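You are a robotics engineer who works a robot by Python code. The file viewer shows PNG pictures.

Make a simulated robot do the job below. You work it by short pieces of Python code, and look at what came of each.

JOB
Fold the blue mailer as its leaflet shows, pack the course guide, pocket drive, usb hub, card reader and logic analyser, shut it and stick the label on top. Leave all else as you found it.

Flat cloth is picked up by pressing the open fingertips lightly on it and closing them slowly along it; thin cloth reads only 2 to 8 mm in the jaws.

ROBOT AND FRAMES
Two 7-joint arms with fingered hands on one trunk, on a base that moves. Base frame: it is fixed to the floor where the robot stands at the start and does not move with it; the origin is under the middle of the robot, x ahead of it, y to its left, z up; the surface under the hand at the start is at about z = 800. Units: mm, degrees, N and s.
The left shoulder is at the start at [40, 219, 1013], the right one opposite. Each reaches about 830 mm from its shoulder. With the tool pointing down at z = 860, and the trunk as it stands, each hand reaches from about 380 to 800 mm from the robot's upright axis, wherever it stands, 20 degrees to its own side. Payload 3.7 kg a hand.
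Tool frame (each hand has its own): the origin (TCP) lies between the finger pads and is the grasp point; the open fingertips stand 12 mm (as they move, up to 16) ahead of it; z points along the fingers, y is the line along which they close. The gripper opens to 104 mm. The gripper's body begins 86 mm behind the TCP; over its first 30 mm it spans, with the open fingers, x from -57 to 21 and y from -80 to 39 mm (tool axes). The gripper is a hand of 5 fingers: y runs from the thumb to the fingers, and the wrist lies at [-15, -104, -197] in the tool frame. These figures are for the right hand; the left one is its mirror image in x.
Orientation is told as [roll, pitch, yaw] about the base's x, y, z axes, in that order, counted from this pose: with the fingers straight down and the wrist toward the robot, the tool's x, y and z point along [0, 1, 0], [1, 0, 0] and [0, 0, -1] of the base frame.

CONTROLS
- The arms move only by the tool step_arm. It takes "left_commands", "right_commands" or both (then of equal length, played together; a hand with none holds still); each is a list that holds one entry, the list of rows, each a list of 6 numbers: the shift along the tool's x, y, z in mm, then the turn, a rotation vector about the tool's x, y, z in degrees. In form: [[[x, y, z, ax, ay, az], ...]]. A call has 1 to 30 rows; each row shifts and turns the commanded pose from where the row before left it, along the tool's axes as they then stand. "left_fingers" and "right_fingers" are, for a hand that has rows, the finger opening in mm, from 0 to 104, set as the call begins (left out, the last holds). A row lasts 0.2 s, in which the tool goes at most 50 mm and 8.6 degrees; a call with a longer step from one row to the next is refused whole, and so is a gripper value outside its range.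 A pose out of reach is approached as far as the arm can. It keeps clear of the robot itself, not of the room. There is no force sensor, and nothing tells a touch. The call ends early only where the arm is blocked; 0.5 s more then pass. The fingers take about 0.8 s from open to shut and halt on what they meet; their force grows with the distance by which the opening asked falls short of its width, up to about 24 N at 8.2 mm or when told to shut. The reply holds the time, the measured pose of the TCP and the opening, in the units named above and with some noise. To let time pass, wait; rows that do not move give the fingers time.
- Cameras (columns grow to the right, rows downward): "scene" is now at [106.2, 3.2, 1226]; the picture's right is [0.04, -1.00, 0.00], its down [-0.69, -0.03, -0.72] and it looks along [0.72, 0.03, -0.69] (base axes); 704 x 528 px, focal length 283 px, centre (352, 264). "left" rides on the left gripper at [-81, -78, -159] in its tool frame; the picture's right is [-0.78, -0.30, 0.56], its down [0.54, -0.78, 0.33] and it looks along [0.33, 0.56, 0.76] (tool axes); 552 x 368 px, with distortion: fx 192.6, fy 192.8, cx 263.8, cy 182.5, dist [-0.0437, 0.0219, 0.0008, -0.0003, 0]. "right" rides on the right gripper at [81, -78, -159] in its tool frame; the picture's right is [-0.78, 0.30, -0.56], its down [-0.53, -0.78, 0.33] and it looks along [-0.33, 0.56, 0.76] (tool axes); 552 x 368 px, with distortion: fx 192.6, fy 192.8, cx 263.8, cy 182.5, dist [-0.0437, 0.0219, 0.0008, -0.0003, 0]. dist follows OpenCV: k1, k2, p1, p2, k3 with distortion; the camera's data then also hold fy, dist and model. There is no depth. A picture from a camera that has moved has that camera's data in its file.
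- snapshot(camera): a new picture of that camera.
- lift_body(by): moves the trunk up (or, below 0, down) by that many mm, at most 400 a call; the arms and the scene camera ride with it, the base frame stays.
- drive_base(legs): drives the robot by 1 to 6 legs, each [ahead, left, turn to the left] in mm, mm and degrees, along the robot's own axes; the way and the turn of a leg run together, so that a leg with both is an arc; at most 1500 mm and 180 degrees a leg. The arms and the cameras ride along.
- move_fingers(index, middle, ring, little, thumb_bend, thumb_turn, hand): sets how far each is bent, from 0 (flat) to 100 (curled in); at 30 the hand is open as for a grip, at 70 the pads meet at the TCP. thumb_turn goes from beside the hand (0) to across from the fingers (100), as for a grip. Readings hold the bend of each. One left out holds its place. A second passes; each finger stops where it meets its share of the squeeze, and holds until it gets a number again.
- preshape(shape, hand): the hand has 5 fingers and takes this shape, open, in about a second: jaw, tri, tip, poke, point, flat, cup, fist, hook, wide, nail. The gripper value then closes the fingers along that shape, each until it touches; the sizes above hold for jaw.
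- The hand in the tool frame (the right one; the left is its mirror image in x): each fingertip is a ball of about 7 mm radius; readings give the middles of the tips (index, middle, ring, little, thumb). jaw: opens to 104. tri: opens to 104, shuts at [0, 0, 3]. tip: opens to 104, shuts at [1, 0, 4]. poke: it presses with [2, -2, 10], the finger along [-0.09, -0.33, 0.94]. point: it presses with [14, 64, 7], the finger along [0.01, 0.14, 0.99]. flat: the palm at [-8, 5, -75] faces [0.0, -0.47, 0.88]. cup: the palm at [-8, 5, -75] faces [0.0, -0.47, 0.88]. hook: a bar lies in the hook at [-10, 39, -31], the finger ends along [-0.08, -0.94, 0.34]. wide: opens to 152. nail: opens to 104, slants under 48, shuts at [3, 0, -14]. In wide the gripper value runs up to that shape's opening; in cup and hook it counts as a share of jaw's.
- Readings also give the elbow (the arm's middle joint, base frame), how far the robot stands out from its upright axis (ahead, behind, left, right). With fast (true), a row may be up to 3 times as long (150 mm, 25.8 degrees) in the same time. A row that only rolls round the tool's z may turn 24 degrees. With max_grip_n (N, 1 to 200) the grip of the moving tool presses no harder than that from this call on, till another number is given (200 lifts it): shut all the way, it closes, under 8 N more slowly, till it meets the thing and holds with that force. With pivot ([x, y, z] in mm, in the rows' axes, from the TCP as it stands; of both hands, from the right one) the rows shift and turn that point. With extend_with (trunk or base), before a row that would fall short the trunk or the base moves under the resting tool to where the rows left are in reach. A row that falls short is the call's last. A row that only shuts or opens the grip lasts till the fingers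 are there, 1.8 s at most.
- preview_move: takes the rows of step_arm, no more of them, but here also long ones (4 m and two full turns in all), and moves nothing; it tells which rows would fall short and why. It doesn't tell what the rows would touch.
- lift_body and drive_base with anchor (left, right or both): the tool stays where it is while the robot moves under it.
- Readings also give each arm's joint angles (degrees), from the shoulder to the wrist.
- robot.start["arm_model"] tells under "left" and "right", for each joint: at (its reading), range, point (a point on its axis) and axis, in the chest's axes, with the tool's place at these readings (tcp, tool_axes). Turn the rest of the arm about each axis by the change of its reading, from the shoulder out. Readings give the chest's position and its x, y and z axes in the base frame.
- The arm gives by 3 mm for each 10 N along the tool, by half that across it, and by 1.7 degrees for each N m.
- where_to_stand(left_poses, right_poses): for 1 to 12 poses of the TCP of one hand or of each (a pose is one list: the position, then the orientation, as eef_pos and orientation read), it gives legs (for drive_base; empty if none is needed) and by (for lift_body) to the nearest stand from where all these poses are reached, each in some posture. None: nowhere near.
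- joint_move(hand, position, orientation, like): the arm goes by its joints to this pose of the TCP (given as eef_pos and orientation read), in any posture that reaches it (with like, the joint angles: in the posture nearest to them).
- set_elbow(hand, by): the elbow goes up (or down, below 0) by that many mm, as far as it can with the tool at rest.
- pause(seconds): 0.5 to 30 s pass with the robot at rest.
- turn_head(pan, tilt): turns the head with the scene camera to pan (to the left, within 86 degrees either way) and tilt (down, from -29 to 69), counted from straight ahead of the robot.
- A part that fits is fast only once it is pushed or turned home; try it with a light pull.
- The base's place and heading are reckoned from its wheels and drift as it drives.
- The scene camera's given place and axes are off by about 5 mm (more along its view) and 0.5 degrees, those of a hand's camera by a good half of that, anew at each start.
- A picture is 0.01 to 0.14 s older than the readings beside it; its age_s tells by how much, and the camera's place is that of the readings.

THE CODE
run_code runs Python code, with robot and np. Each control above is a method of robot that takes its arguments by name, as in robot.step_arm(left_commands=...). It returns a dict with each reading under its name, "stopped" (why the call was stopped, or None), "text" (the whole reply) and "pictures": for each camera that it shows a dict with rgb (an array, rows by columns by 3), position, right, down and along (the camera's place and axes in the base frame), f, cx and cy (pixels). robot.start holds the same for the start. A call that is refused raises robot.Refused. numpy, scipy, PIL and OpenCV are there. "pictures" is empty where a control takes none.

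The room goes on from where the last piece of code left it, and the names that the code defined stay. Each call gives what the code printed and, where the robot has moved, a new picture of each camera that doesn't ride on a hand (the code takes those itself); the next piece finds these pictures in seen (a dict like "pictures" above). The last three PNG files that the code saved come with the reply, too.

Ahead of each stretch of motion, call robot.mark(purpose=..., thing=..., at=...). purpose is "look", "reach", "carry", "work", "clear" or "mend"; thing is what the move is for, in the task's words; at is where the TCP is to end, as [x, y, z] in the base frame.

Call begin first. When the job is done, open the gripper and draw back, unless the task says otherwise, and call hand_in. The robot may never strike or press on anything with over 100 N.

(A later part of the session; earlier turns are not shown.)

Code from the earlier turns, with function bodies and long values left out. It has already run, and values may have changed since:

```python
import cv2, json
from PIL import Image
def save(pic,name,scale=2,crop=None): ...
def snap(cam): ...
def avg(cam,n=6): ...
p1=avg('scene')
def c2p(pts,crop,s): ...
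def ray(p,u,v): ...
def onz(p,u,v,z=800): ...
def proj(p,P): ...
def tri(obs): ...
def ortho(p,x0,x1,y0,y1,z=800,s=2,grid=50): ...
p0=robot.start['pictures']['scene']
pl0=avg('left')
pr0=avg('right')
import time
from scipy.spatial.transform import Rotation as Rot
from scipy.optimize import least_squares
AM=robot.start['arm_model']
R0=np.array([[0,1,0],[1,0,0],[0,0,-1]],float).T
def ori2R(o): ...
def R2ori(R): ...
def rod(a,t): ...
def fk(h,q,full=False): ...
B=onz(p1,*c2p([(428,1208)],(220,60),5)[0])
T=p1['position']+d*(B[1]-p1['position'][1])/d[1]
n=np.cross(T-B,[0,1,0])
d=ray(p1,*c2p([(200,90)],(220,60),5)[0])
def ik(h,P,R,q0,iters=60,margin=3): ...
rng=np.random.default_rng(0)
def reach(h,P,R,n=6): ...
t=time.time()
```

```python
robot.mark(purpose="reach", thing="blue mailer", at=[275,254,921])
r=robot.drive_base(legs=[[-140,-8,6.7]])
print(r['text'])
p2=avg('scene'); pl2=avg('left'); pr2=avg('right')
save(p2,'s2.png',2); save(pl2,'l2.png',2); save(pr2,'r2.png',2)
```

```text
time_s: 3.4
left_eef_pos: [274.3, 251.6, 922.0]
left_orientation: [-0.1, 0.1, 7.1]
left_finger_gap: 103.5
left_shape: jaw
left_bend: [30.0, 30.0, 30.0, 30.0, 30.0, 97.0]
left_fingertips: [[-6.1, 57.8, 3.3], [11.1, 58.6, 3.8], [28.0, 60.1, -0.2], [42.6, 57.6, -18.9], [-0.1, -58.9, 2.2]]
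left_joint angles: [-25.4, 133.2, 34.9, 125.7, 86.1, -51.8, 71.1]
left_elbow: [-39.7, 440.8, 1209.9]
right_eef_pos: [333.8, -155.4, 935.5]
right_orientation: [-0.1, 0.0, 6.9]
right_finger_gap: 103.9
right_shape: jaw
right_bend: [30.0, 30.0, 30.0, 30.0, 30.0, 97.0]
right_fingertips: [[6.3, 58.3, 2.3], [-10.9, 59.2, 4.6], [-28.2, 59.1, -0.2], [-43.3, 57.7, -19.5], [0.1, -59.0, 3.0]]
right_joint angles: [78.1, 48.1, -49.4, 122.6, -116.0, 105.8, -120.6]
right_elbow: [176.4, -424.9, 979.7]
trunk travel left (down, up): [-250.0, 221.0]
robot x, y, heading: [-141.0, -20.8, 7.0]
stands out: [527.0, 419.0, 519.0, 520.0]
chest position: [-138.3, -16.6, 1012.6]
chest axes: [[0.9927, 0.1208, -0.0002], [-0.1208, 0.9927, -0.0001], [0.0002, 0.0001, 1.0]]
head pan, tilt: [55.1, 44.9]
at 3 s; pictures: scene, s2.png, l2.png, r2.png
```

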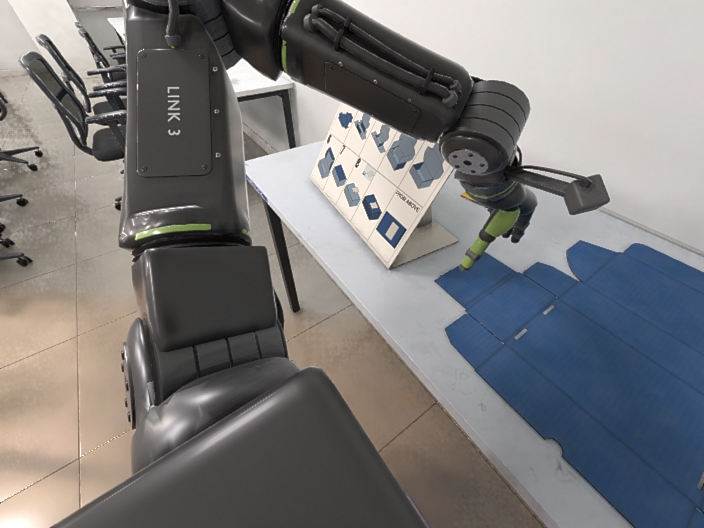

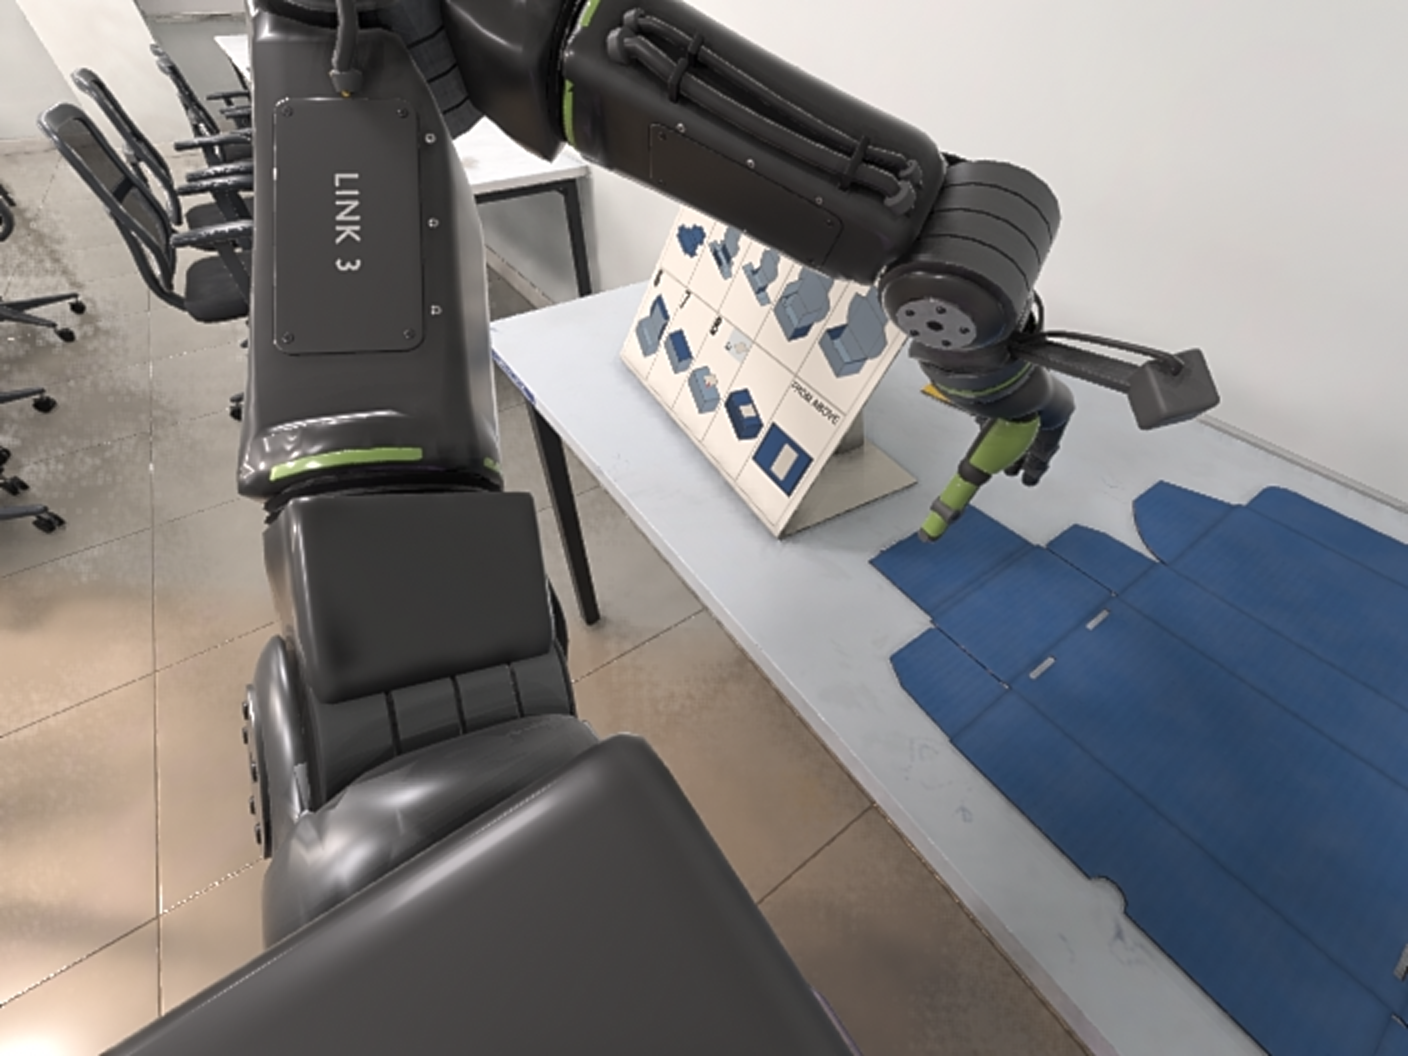

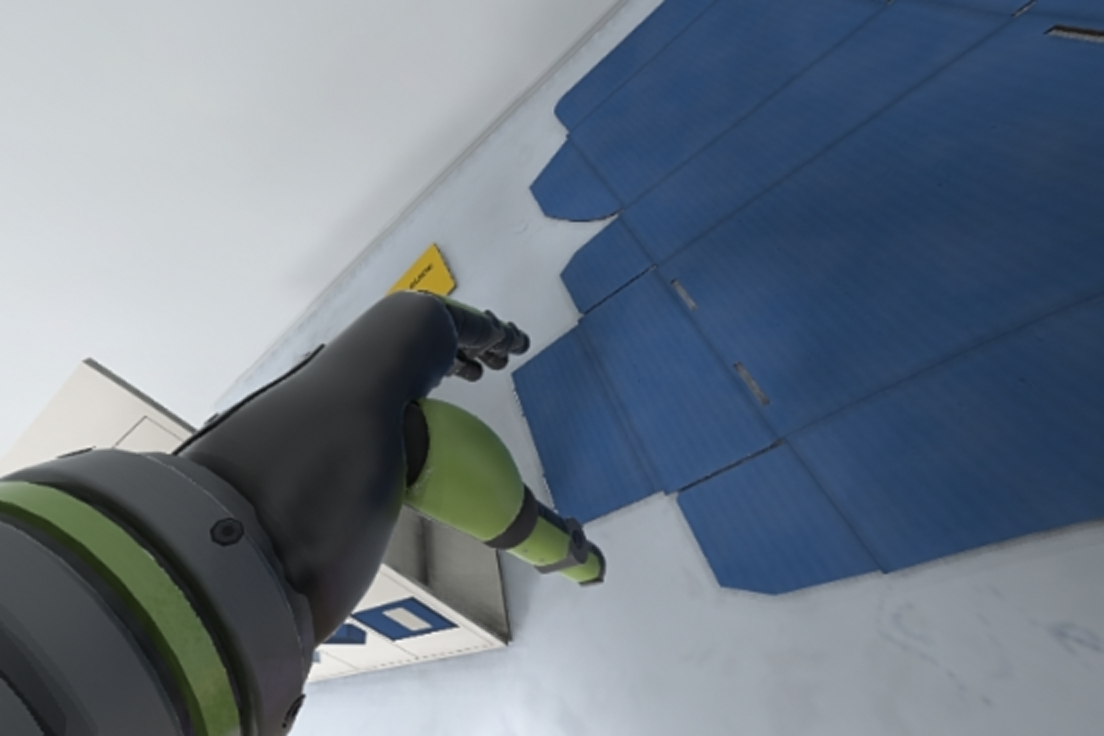

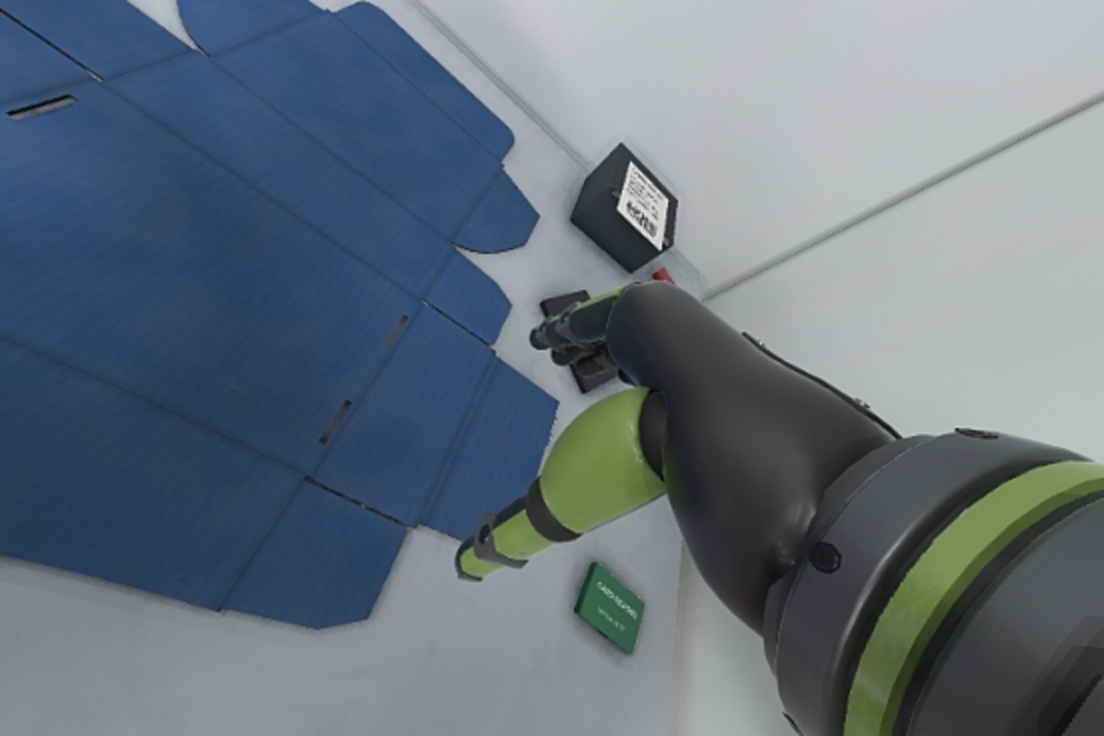

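```python
def planeview(p,O,ex,ey,w,h,s):
    a,b=np.meshgrid(np.arange(0,w,1/s),np.arange(0,h,1/s))
    P=O+a.reshape(-1,1)*ex+b.reshape(-1,1)*ey
    uv=proj(p,P).reshape(*a.shape,2).astype(np.float32)
    return cv2.remap(p['rgb'],uv[...,0],uv[...,1],cv2.INTER_CUBIC)
ey=(B-T)/np.linalg.norm(B-T)
Image.fromarray(planeview(p2,T+np.array([0,445,0]),np.array([0,-1.,0]),ey,460,315,3)).save('leaf2.png')
Image.fromarray(planeview(p1,T+np.array([0,445,0]),np.array([0,-1.,0]),ey,460,315,3)).save('leaf1.png')
robot.mark(purpose="look", thing="blue mailer", at=[274,252,922])
r=robot.turn_head(pan=0, tilt=45)
p3=avg('scene'); save(p3,'s3.png',2)
```

```text
at 5 s; pictures: scene, leaf2.png, leaf1.png, s3.png
```

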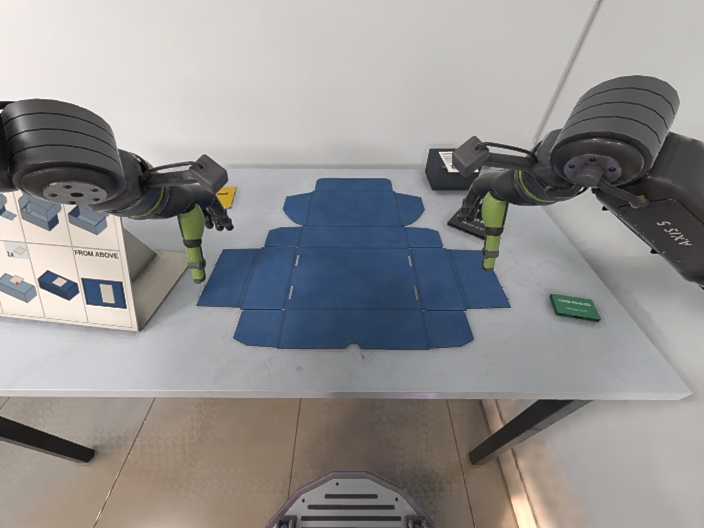

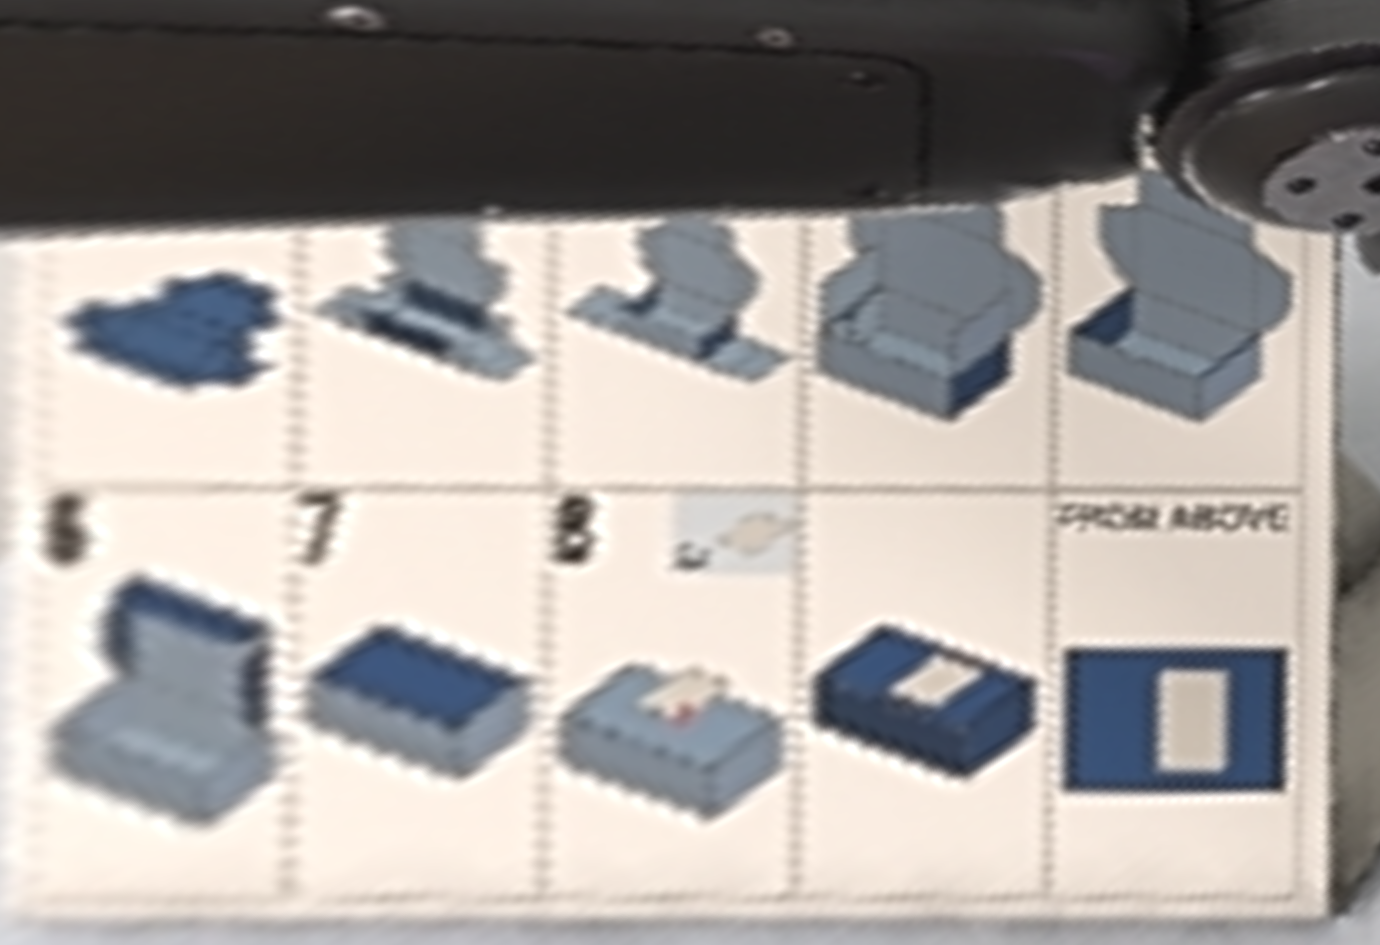

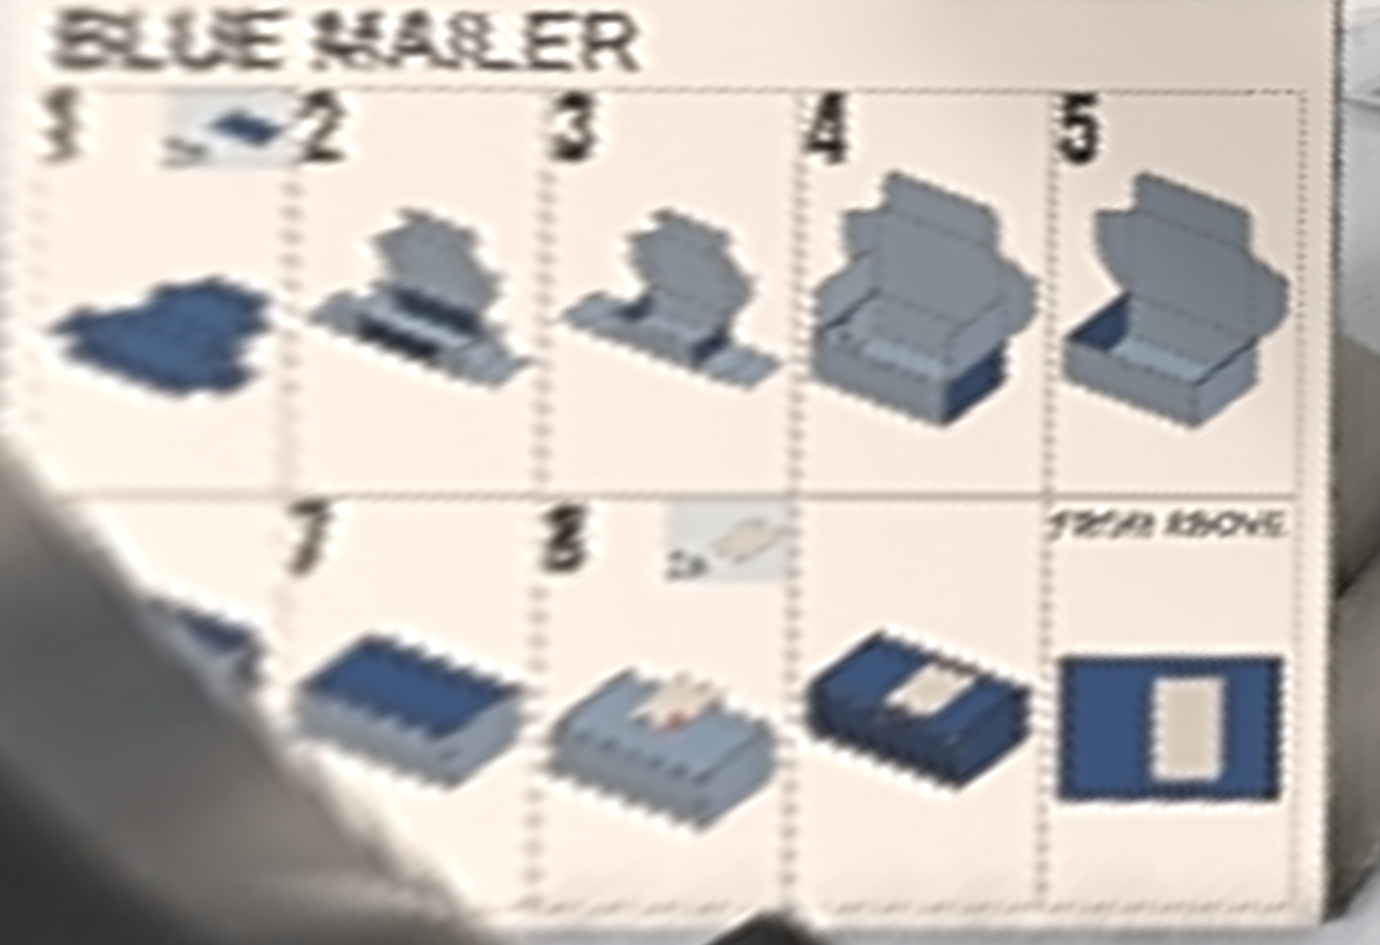

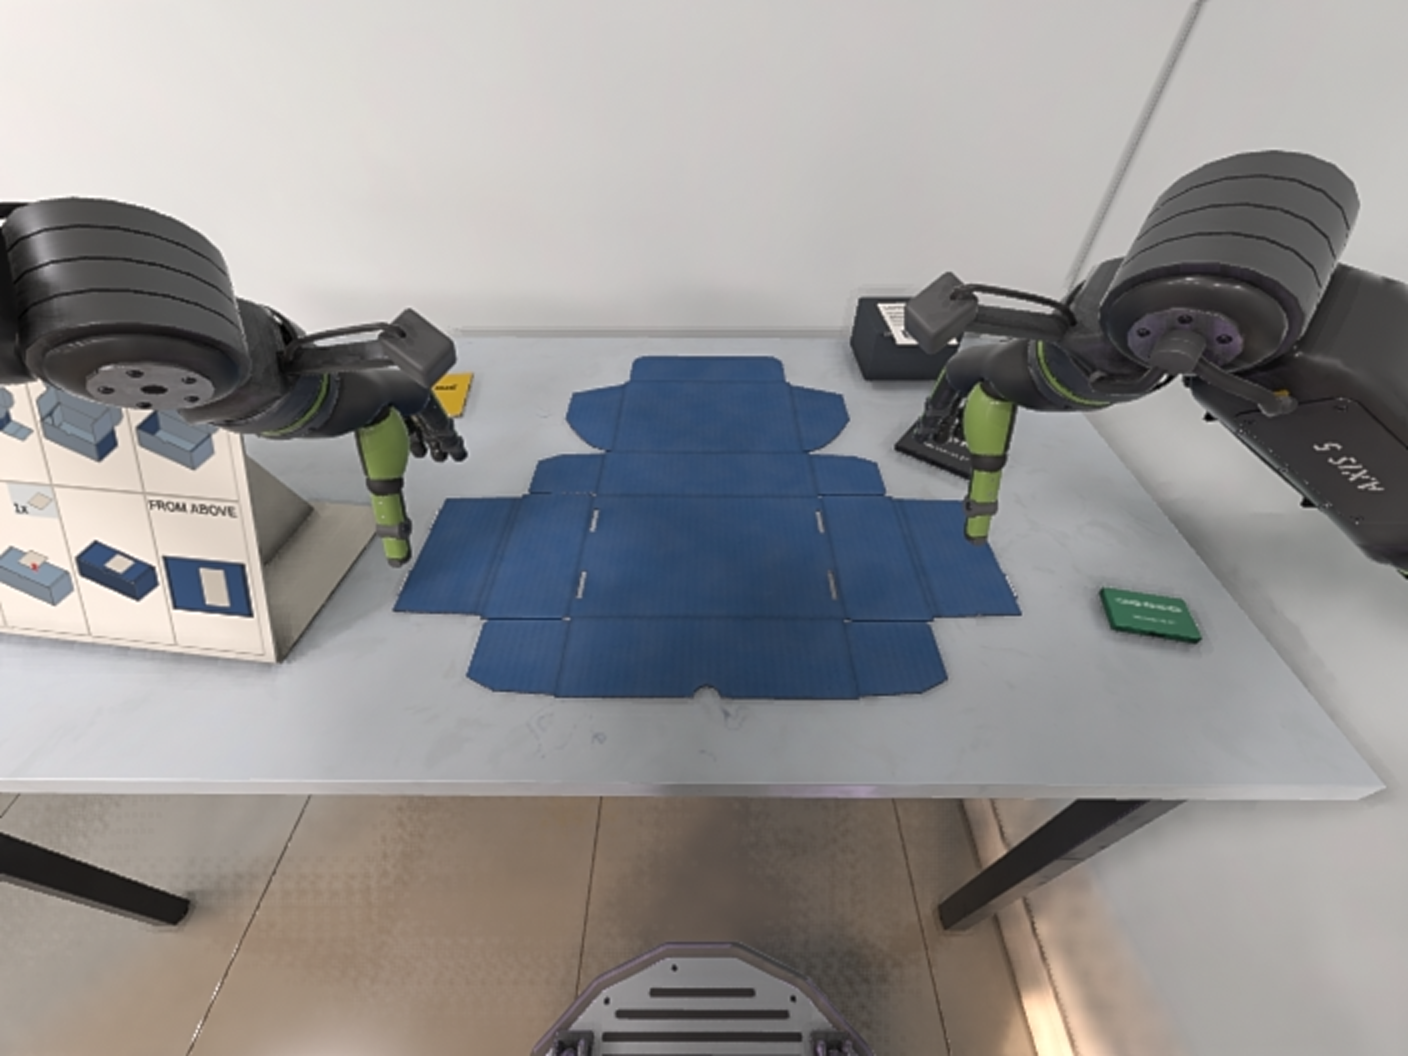

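```python
F=dict(Lfar=(397.7,339),Lnear=(245.4,320),Rfar=(464.6,-238.5),Rnear=(311.5,-256),sLf=(384.6,167),sLn=(297.7,156),sRf=(413,-74.6),sRn=(324.6,-84),
notch=(204,21.5),eFL=(189,224),eFLs=(245,230),eFR=(235,-175),eFRs=(291.5,-170),eBL=(477,259),eBLs=(418,251.5),eBR=(522,-144.6),eBRs=(463,-150),
wL=(627.7,261),wR=(670,-110),tL=(738,192),tR=(760,-19),lL=(665,195),lR=(694,-36),hL=(504.6,176),hR=(531.5,-61.5),cBL=(424.6,175),cBR=(454.6,-74),cFL=(255,154.6),cFR=(284.6,-93))
views=dict(p0=p0,p1=p1,p2=p2,p3=p3,pl0=pl0,pl2=pl2,pr0=pr0,pr2=pr2)
def blue(im):
    f=im.astype(np.float32)+5; return (f[...,2]-f[...,0])/(f[...,2]+f[...,0])
def patch(p,c,r,z=800,s=4): return ortho(p,c[0]-r,c[0]+r,c[1]-r,c[1]+r,z,s,0)
obs={}
for k,c in F.items():
    ref=blue(patch(p0,c,16 if k[0]!='s' else 22))
    rr=(16 if k[0]!='s' else 22)
    for vn,p in views.items():
        uv=proj(p,[*c,800])[0]; h,w=p['rgb'].shape[:2]
        if not(8<uv[0]<w-8 and 8<uv[1]<h-8): continue
        big=blue(patch(p,c,rr+16))
        m=cv2.matchTemplate(big,ref,cv2.TM_CCOEFF_NORMED); _,mx,_,loc=cv2.minMaxLoc(m)
        q=(c[0]-(loc[1]-64)/4,c[1]-(loc[0]-64)/4)
        if mx>(0.93 if k[0] not in 'sc' else .7): obs[(k,vn)]=(proj(p,[*q,800])[0],q,mx)
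for k in F: print(k,' '.join('%s(%.1f,%.1f)'%(vn,obs[(k,vn)][1][0]-F[k][0],obs[(k,vn)][1][1]-F[k][1]) for vn in views if (k,vn) in obs))
```

```text
Lfar p0(0.0,0.0) p1(-0.5,-4.0) p3(1.8,2.2) pl0(-2.2,-9.0) pl2(-1.8,-8.5)
Lnear p0(0.0,0.0) p1(0.0,-3.5) p2(0.8,-3.2) p3(1.2,2.0)
Rfar p0(0.0,0.0) p3(2.2,10.0) pr0(-0.2,2.0) pr2(2.0,1.0)
Rnear p0(0.0,0.0) p3(1.8,0.2) pr0(-1.5,0.8)
sLf p0(0.0,0.0) p1(-1.2,-4.2) p2(-0.2,-3.8) p3(1.8,1.5) pl0(-2.0,-8.2) pl2(-1.0,-7.2)
sLn p0(0.0,0.0) p1(-1.0,-4.0) p2(0.0,-3.8) p3(1.2,1.2) pl0(5.5,-7.2) pl2(0.0,-7.2)
sRf p0(0.0,0.0) p1(-2.0,-3.5) p3(3.0,1.0) pr0(-0.2,3.5) pr2(1.2,2.8)
sRn p0(0.0,0.0) p3(2.2,0.5) pr0(0.0,3.2) pr2(0.0,2.0)
notch p0(0.0,0.0) p1(-1.0,-4.0) p2(-0.5,-3.8) p3(1.8,0.5)
eFL p0(0.0,0.0) p1(-0.2,-3.8) p2(0.2,-3.5) p3(0.8,1.0) pl2(0.0,-7.2)
eFLs p0(0.0,0.0) p1(-0.2,-4.0) p2(0.5,-3.5) pl2(-0.2,-7.2)
eFR p0(0.0,0.0) p3(1.0,0.2) pr2(0.0,0.2)
eFRs p0(0.0,0.0) p3(0.8,0.0) pr2(0.5,0.5)
eBL p0(0.0,0.0) p1(-1.2,-4.5) p2(-0.2,-4.0) p3(2.5,1.8) pl0(-3.0,-9.0) pl2(-2.5,-8.0)
eBLs p0(0.0,0.0) p1(-0.8,-4.5) p2(0.0,-4.0) p3(2.2,1.5) pl0(-2.2,-8.8) pl2(-1.8,-7.8)
eBR p0(0.0,0.0) p3(3.0,1.0) pr0(-0.5,2.5) pr2(1.8,2.0)
eBRs p0(0.0,0.0) p3(3.0,1.0) pr0(-0.5,2.0) pr2(1.5,1.8)
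wL p0(0.0,0.0) p1(-2.2,-5.0) p2(-1.2,-4.0) p3(3.2,2.5) pl0(-5.0,-11.2) pl2(-4.5,-8.5)
wR p0(0.0,0.0) p3(3.2,1.0) pl0(-5.0,-8.5) pr0(-2.0,2.8) pr2(0.2,2.5)
tL p0(0.0,0.0) p1(-3.8,-5.5) p2(-3.0,-4.2) p3(4.2,2.0) pl0(-6.5,-10.5) pl2(-6.2,-8.0)
tR p0(0.0,0.0) p1(-6.0,-5.2) p3(4.5,2.0) pl0(-6.8,-9.2) pr0(-2.8,2.8) pr2(-0.8,3.5)
lL p0(0.0,0.0) p1(-2.8,-5.0) p2(-2.2,-3.8) p3(3.2,2.2) pl0(-5.2,-9.2) pl2(-5.2,-7.2)
lR p0(0.0,0.0) p1(-5.2,-4.8) p3(3.2,1.5) pl0(-5.8,-8.5) pr0(-1.8,2.5) pr2(0.0,3.2)
hL p0(0.0,0.0) p1(-1.5,-4.5) p2(-1.0,0.0) p3(2.5,5.8) pl0(-3.0,-7.2) pl2(-2.5,-6.8) pr2(0.2,5.2)
hR p0(0.0,0.0) p1(-3.5,-4.8) p3(3.2,-0.8) pl0(-3.5,-7.8) pr0(-0.8,2.0) pr2(0.8,2.2)
cBL p0(0.0,0.0) p1(-1.8,-4.0) p2(-0.8,-4.8) p3(2.5,1.2) pl2(-1.8,-8.2) pr2(0.2,3.5)
cBR p0(0.0,0.0) p1(-2.5,-3.0) pr2(1.5,2.8)
cFL p0(0.0,0.0) p1(-0.5,-3.8) p2(-0.5,-4.2) pl2(0.0,-6.8)
cFR p0(0.0,0.0) pr2(0.2,0.8)
at 5 s; pictures: none, as the robot has not moved
```

```python
def corr(p,e):
    # e: shift in camera axes (mm), turn in camera axes (deg)
    q=dict(p); C=np.array([p['right'],p['down'],p['along']]).T
    U,_,Vt=np.linalg.svd(C); C=U@Vt
    q['position']=p['position']+C@e[:3]; C=C@Rot.from_rotvec(np.radians(e[3:])).as_matrix()
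    q['right'],q['down'],q['along']=C.T; return q
def odo(p,o):
    q=dict(p); Rz=Rot.from_euler('z',o[2],degrees=True).as_matrix(); c=np.array([-141,-21,0])
    q['position']=Rz@(p['position']-c)+c+[o[0],o[1],0]
    for k in ['right','down','along']: q[k]=Rz@p[k]
    return q
names=list(F); camof=dict(p0=0,p1=0,p2=0,p3=0,pl0=1,pl2=1,pr0=2,pr2=2); old=['p0','p1','pl0','pr0']
vl=list(views)
def cams(x):
    out={}
    for i,vn in enumerate(vl):
        q=corr(views[vn],x[6*camof[vn]:6*camof[vn]+6]); q=corr(q,x[21+6*i:27+6*i])
        out[vn]=odo(q,x[18:21]) if vn in old else q
    return out
def res(x):
    cs=cams(x); X=x[69:].reshape(-1,3); r=[]
    for (k,vn),(uv,_,_) in obs.items(): r+=list((proj(cs[vn],X[names.index(k)])[0]-uv)/.3)
    r=np.array(r); r=np.sign(r)*np.sqrt(2*np.log1p(r*r/2))
    pri=np.r_[x[:6]/[4,4,6,.5,.5,.5],x[6:12]/[2.5,2.5,3.5,.3,.3,.3],x[12:18]/[2.5,2.5,3.5,.3,.3,.3],x[18:21]/[3,3,.3],(x[21:69].reshape(-1,6)/[.3,.3,.3,.05,.05,.05]).ravel()]
    base=[names.index(k) for k in ['sLf','sLn','sRf','sRn','cBL','cBR','cFL','cFR']]
    return np.r_[r,pri,(X[base,2]-X[base,2].mean())/.3,(X[base,2].mean()-802)/5]
x0=np.r_[np.zeros(69),np.array([[*F[k],802] for k in names]).ravel()]
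s=least_squares(res,x0,max_nfev=60)
x=s.x; np.set_printoptions(suppress=True,precision=2,linewidth=150)
print(x[:18].reshape(3,6),x[18:21],s.cost)
cov=np.linalg.inv(s.jac.T@s.jac); sd=np.sqrt(np.diag(cov)); print(sd[:21])
X=x[69:].reshape(-1,3)
for i,k in enumerate(names): print(k,X[i],sd[69+3*i+2].round(1))
```

```text
[[ 2.4  -3.36  4.35 -0.44  0.06 -0.07]
 [-1.98  0.73  0.01 -0.12 -0.07  0.01]
 [ 0.71  3.33  2.93  0.05 -0.04 -0.05]] [-1.17 -0.66  0.15] 49.91723180519956
[0.65 1.52 1.39 0.09 0.13 0.12 1.58 1.43 2.07 0.15 0.15 0.14 1.54 1.49 2.05 0.14 0.14 0.14 0.79 0.65 0.05]
Lfar [392.45 330.65 804.78] 2.7
Lnear [243.68 312.52 804.7 ] 2.9
Rfar [ 460.76 -236.27  804.28] 2.9
Rnear [ 310.31 -254.79  804.31] 2.7
sLf [380.66 162.12 804.03] 2.6
sLn [295.88 151.45 803.88] 2.6
sRf [409.81 -75.18 804.05] 2.6
sRn [323.08 -85.08 803.86] 2.6
notch [203.88  18.66 804.34] 2.8
eFL [188.58 218.33 804.31] 2.7
eFLs [243.65 224.15 804.47] 2.8
eFR [ 235.16 -175.75  803.2 ] 2.8
eFRs [ 291.13 -170.94  802.25] 2.9
eBL [470.47 252.26 804.24] 2.8
eBLs [412.9  244.88 804.39] 2.7
eBR [ 516.16 -143.74  804.37] 2.9
eBRs [ 458.73 -149.5   804.21] 2.8
wL [618.42 254.32 803.2 ] 3.1
wR [ 658.32 -109.21  805.24] 2.7
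tL [725.42 186.38 803.42] 3.3
tR [744.19 -20.19 805.61] 2.8
lL [655.77 190.05 802.59] 3.1
lR [681.82 -36.97 804.74] 2.7
hL [497.83 171.85 804.34] 2.7
hR [525.13 -62.91 803.93] 2.6
cBL [420.08 169.55 803.91] 2.6
cBR [450.61 -74.24 803.88] 2.6
cFL [253.92 150.16 803.88] 2.6
cFR [283.72 -94.85 803.89] 2.6
at 5 s; pictures: none, as the robot has not moved
```

```python
CAL=dict(scene=x[:6].copy(),left=x[6:12].copy(),right=x[12:18].copy()); FP={k:X[i].copy() for i,k in enumerate(names)}; ODO=x[18:21].copy(); CS=cams(x)
def tile(items,name):
    ims=[]
    for p,crop,s in items:
        im=p['rgb'][crop[1]:crop[3],crop[0]:crop[2]]; ims.append(cv2.resize(im,None,fx=s,fy=s,interpolation=cv2.INTER_CUBIC))
    h=max(i.shape[0] for i in ims)
    Image.fromarray(np.hstack([np.pad(i,((0,h-i.shape[0]),(0,4),(0,0))) for i in ims])).save(name)
tile([(pr2,(0,20,70,75),10),(pl2,(490,0,552,40),10)],'a.png')
tile([(pl2,(190,130,320,310),5),(pr2,(215,130,345,310),5)],'b.png')
tile([(p3,(165,185,245,295),8),(p3,(445,165,525,285),8)],'c.png')
```

```text
at 5 s; pictures: a.png, b.png, c.png
```

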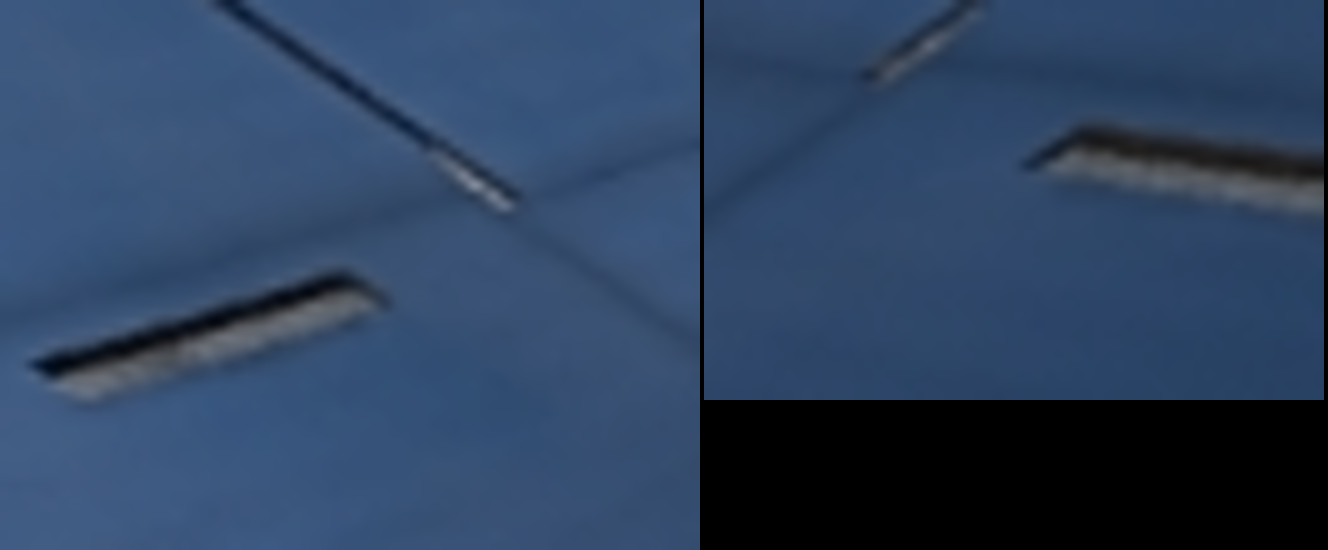

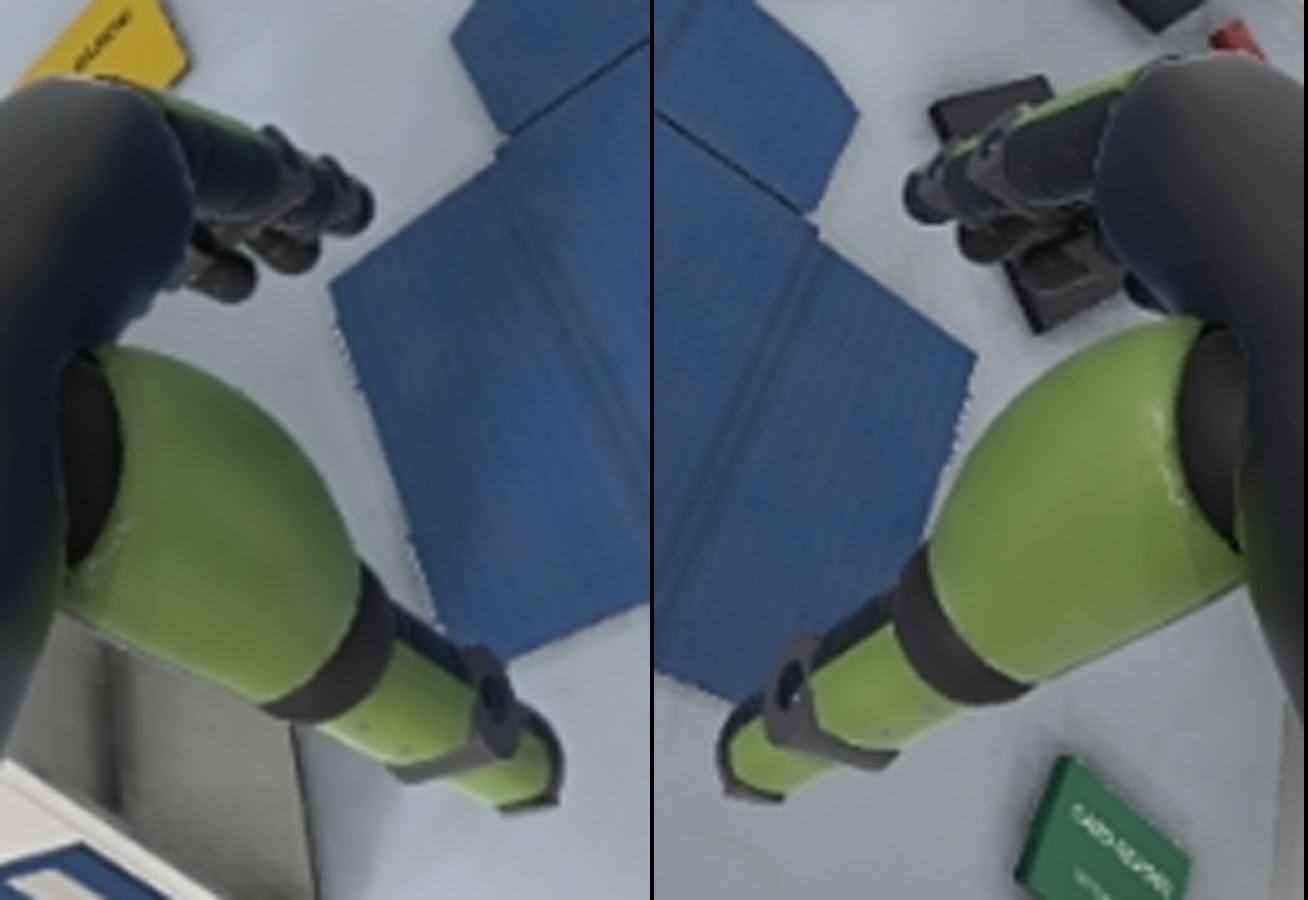

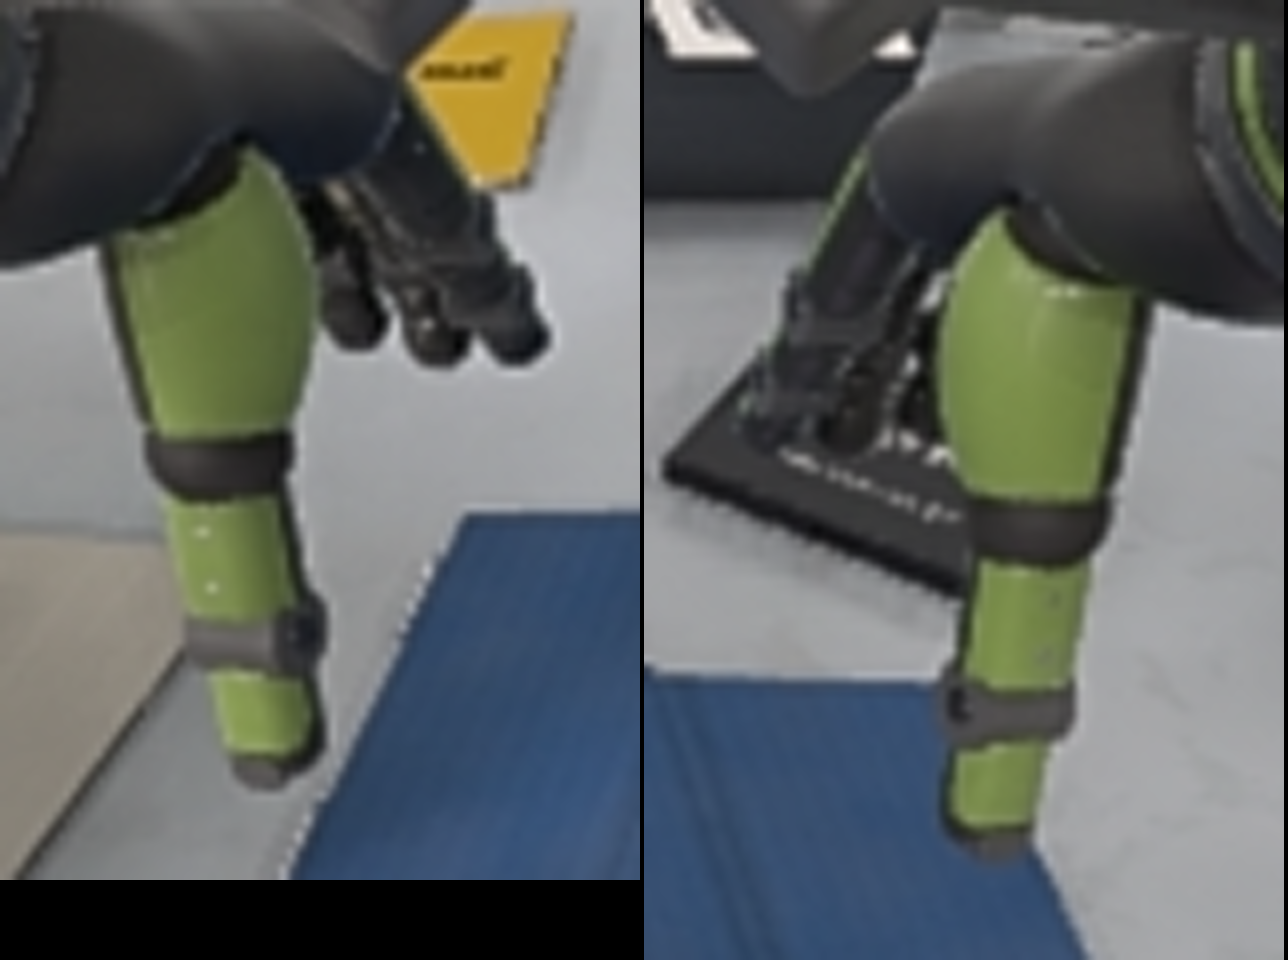

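```python
TH=6.85; RW=Rot.from_euler('z',TH,degrees=True).as_matrix(); OW=np.array([352.1,37.7,801.0])
def toW(P): return (np.array(P,float)-OW)@RW
def toB(P): return np.array(P,float)@RW.T+OW
def camW(p):
    q=dict(p); q['position']=toW(p['position'])
    for k in ['right','down','along']: q[k]=p[k]@RW
    return q
def shot(cam,n=4): return camW(corr(avg(cam,n),CAL[cam]))
W={k:camW(v) for k,v in CS.items()}
for k in names: print(k,toW(FP[k]).round(1))
Image.fromarray(ortho(W['p0'],-180,180,-310,310,z=3,s=2.5,grid=20)).save('a.png')
Image.fromarray(ortho(W['p0'],120,520,-310,310,z=3,s=2.5,grid=20)).save('b.png')
Image.fromarray(ortho(W['pr2'],-180,180,-320,0,z=3,s=3.5,grid=20)).save('c.png')
```

```text
Lfar [ 75.  286.    3.8]
Lnear [-74.9 285.8   3.7]
Rfar [  75.2 -285.     3.3]
Rnear [ -76.4 -285.4    3.3]
sLf [ 43.2 120.1   3. ]
sLn [-42.2 119.6   2.9]
sRf [  43.8 -119.     3.1]
sRn [ -43.5 -118.4    2.9]
notch [-149.4   -1.2    3.3]
eFL [-140.8  198.8    3.3]
eFLs [-85.4 198.1   3.5]
eFR [-141.6 -198.     2.2]
eFRs [ -85.4 -199.9    1.2]
eBL [143.1 198.9   3.2]
eBLs [ 85.1 198.5   3.4]
eBR [ 141.2 -199.7    3.4]
eBRs [  83.5 -198.6    3.2]
wL [290.3 183.3   2.2]
wR [ 286.5 -182.4    4.2]
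tL [388.4 103.1   2.4]
tR [ 382.4 -104.2    4.6]
lL [319.7 115.    1.6]
lR [ 318.5 -113.5    3.7]
hL [160.7 115.8   3.3]
hR [ 159.8 -120.5    2.9]
cBL [ 83.2 122.8   2.9]
cBR [  84.5 -122.9    2.9]
cFL [-84.1 123.4   2.9]
cFR [ -83.7 -123.5    2.9]
at 5 s; pictures: a.png, b.png, c.png
```

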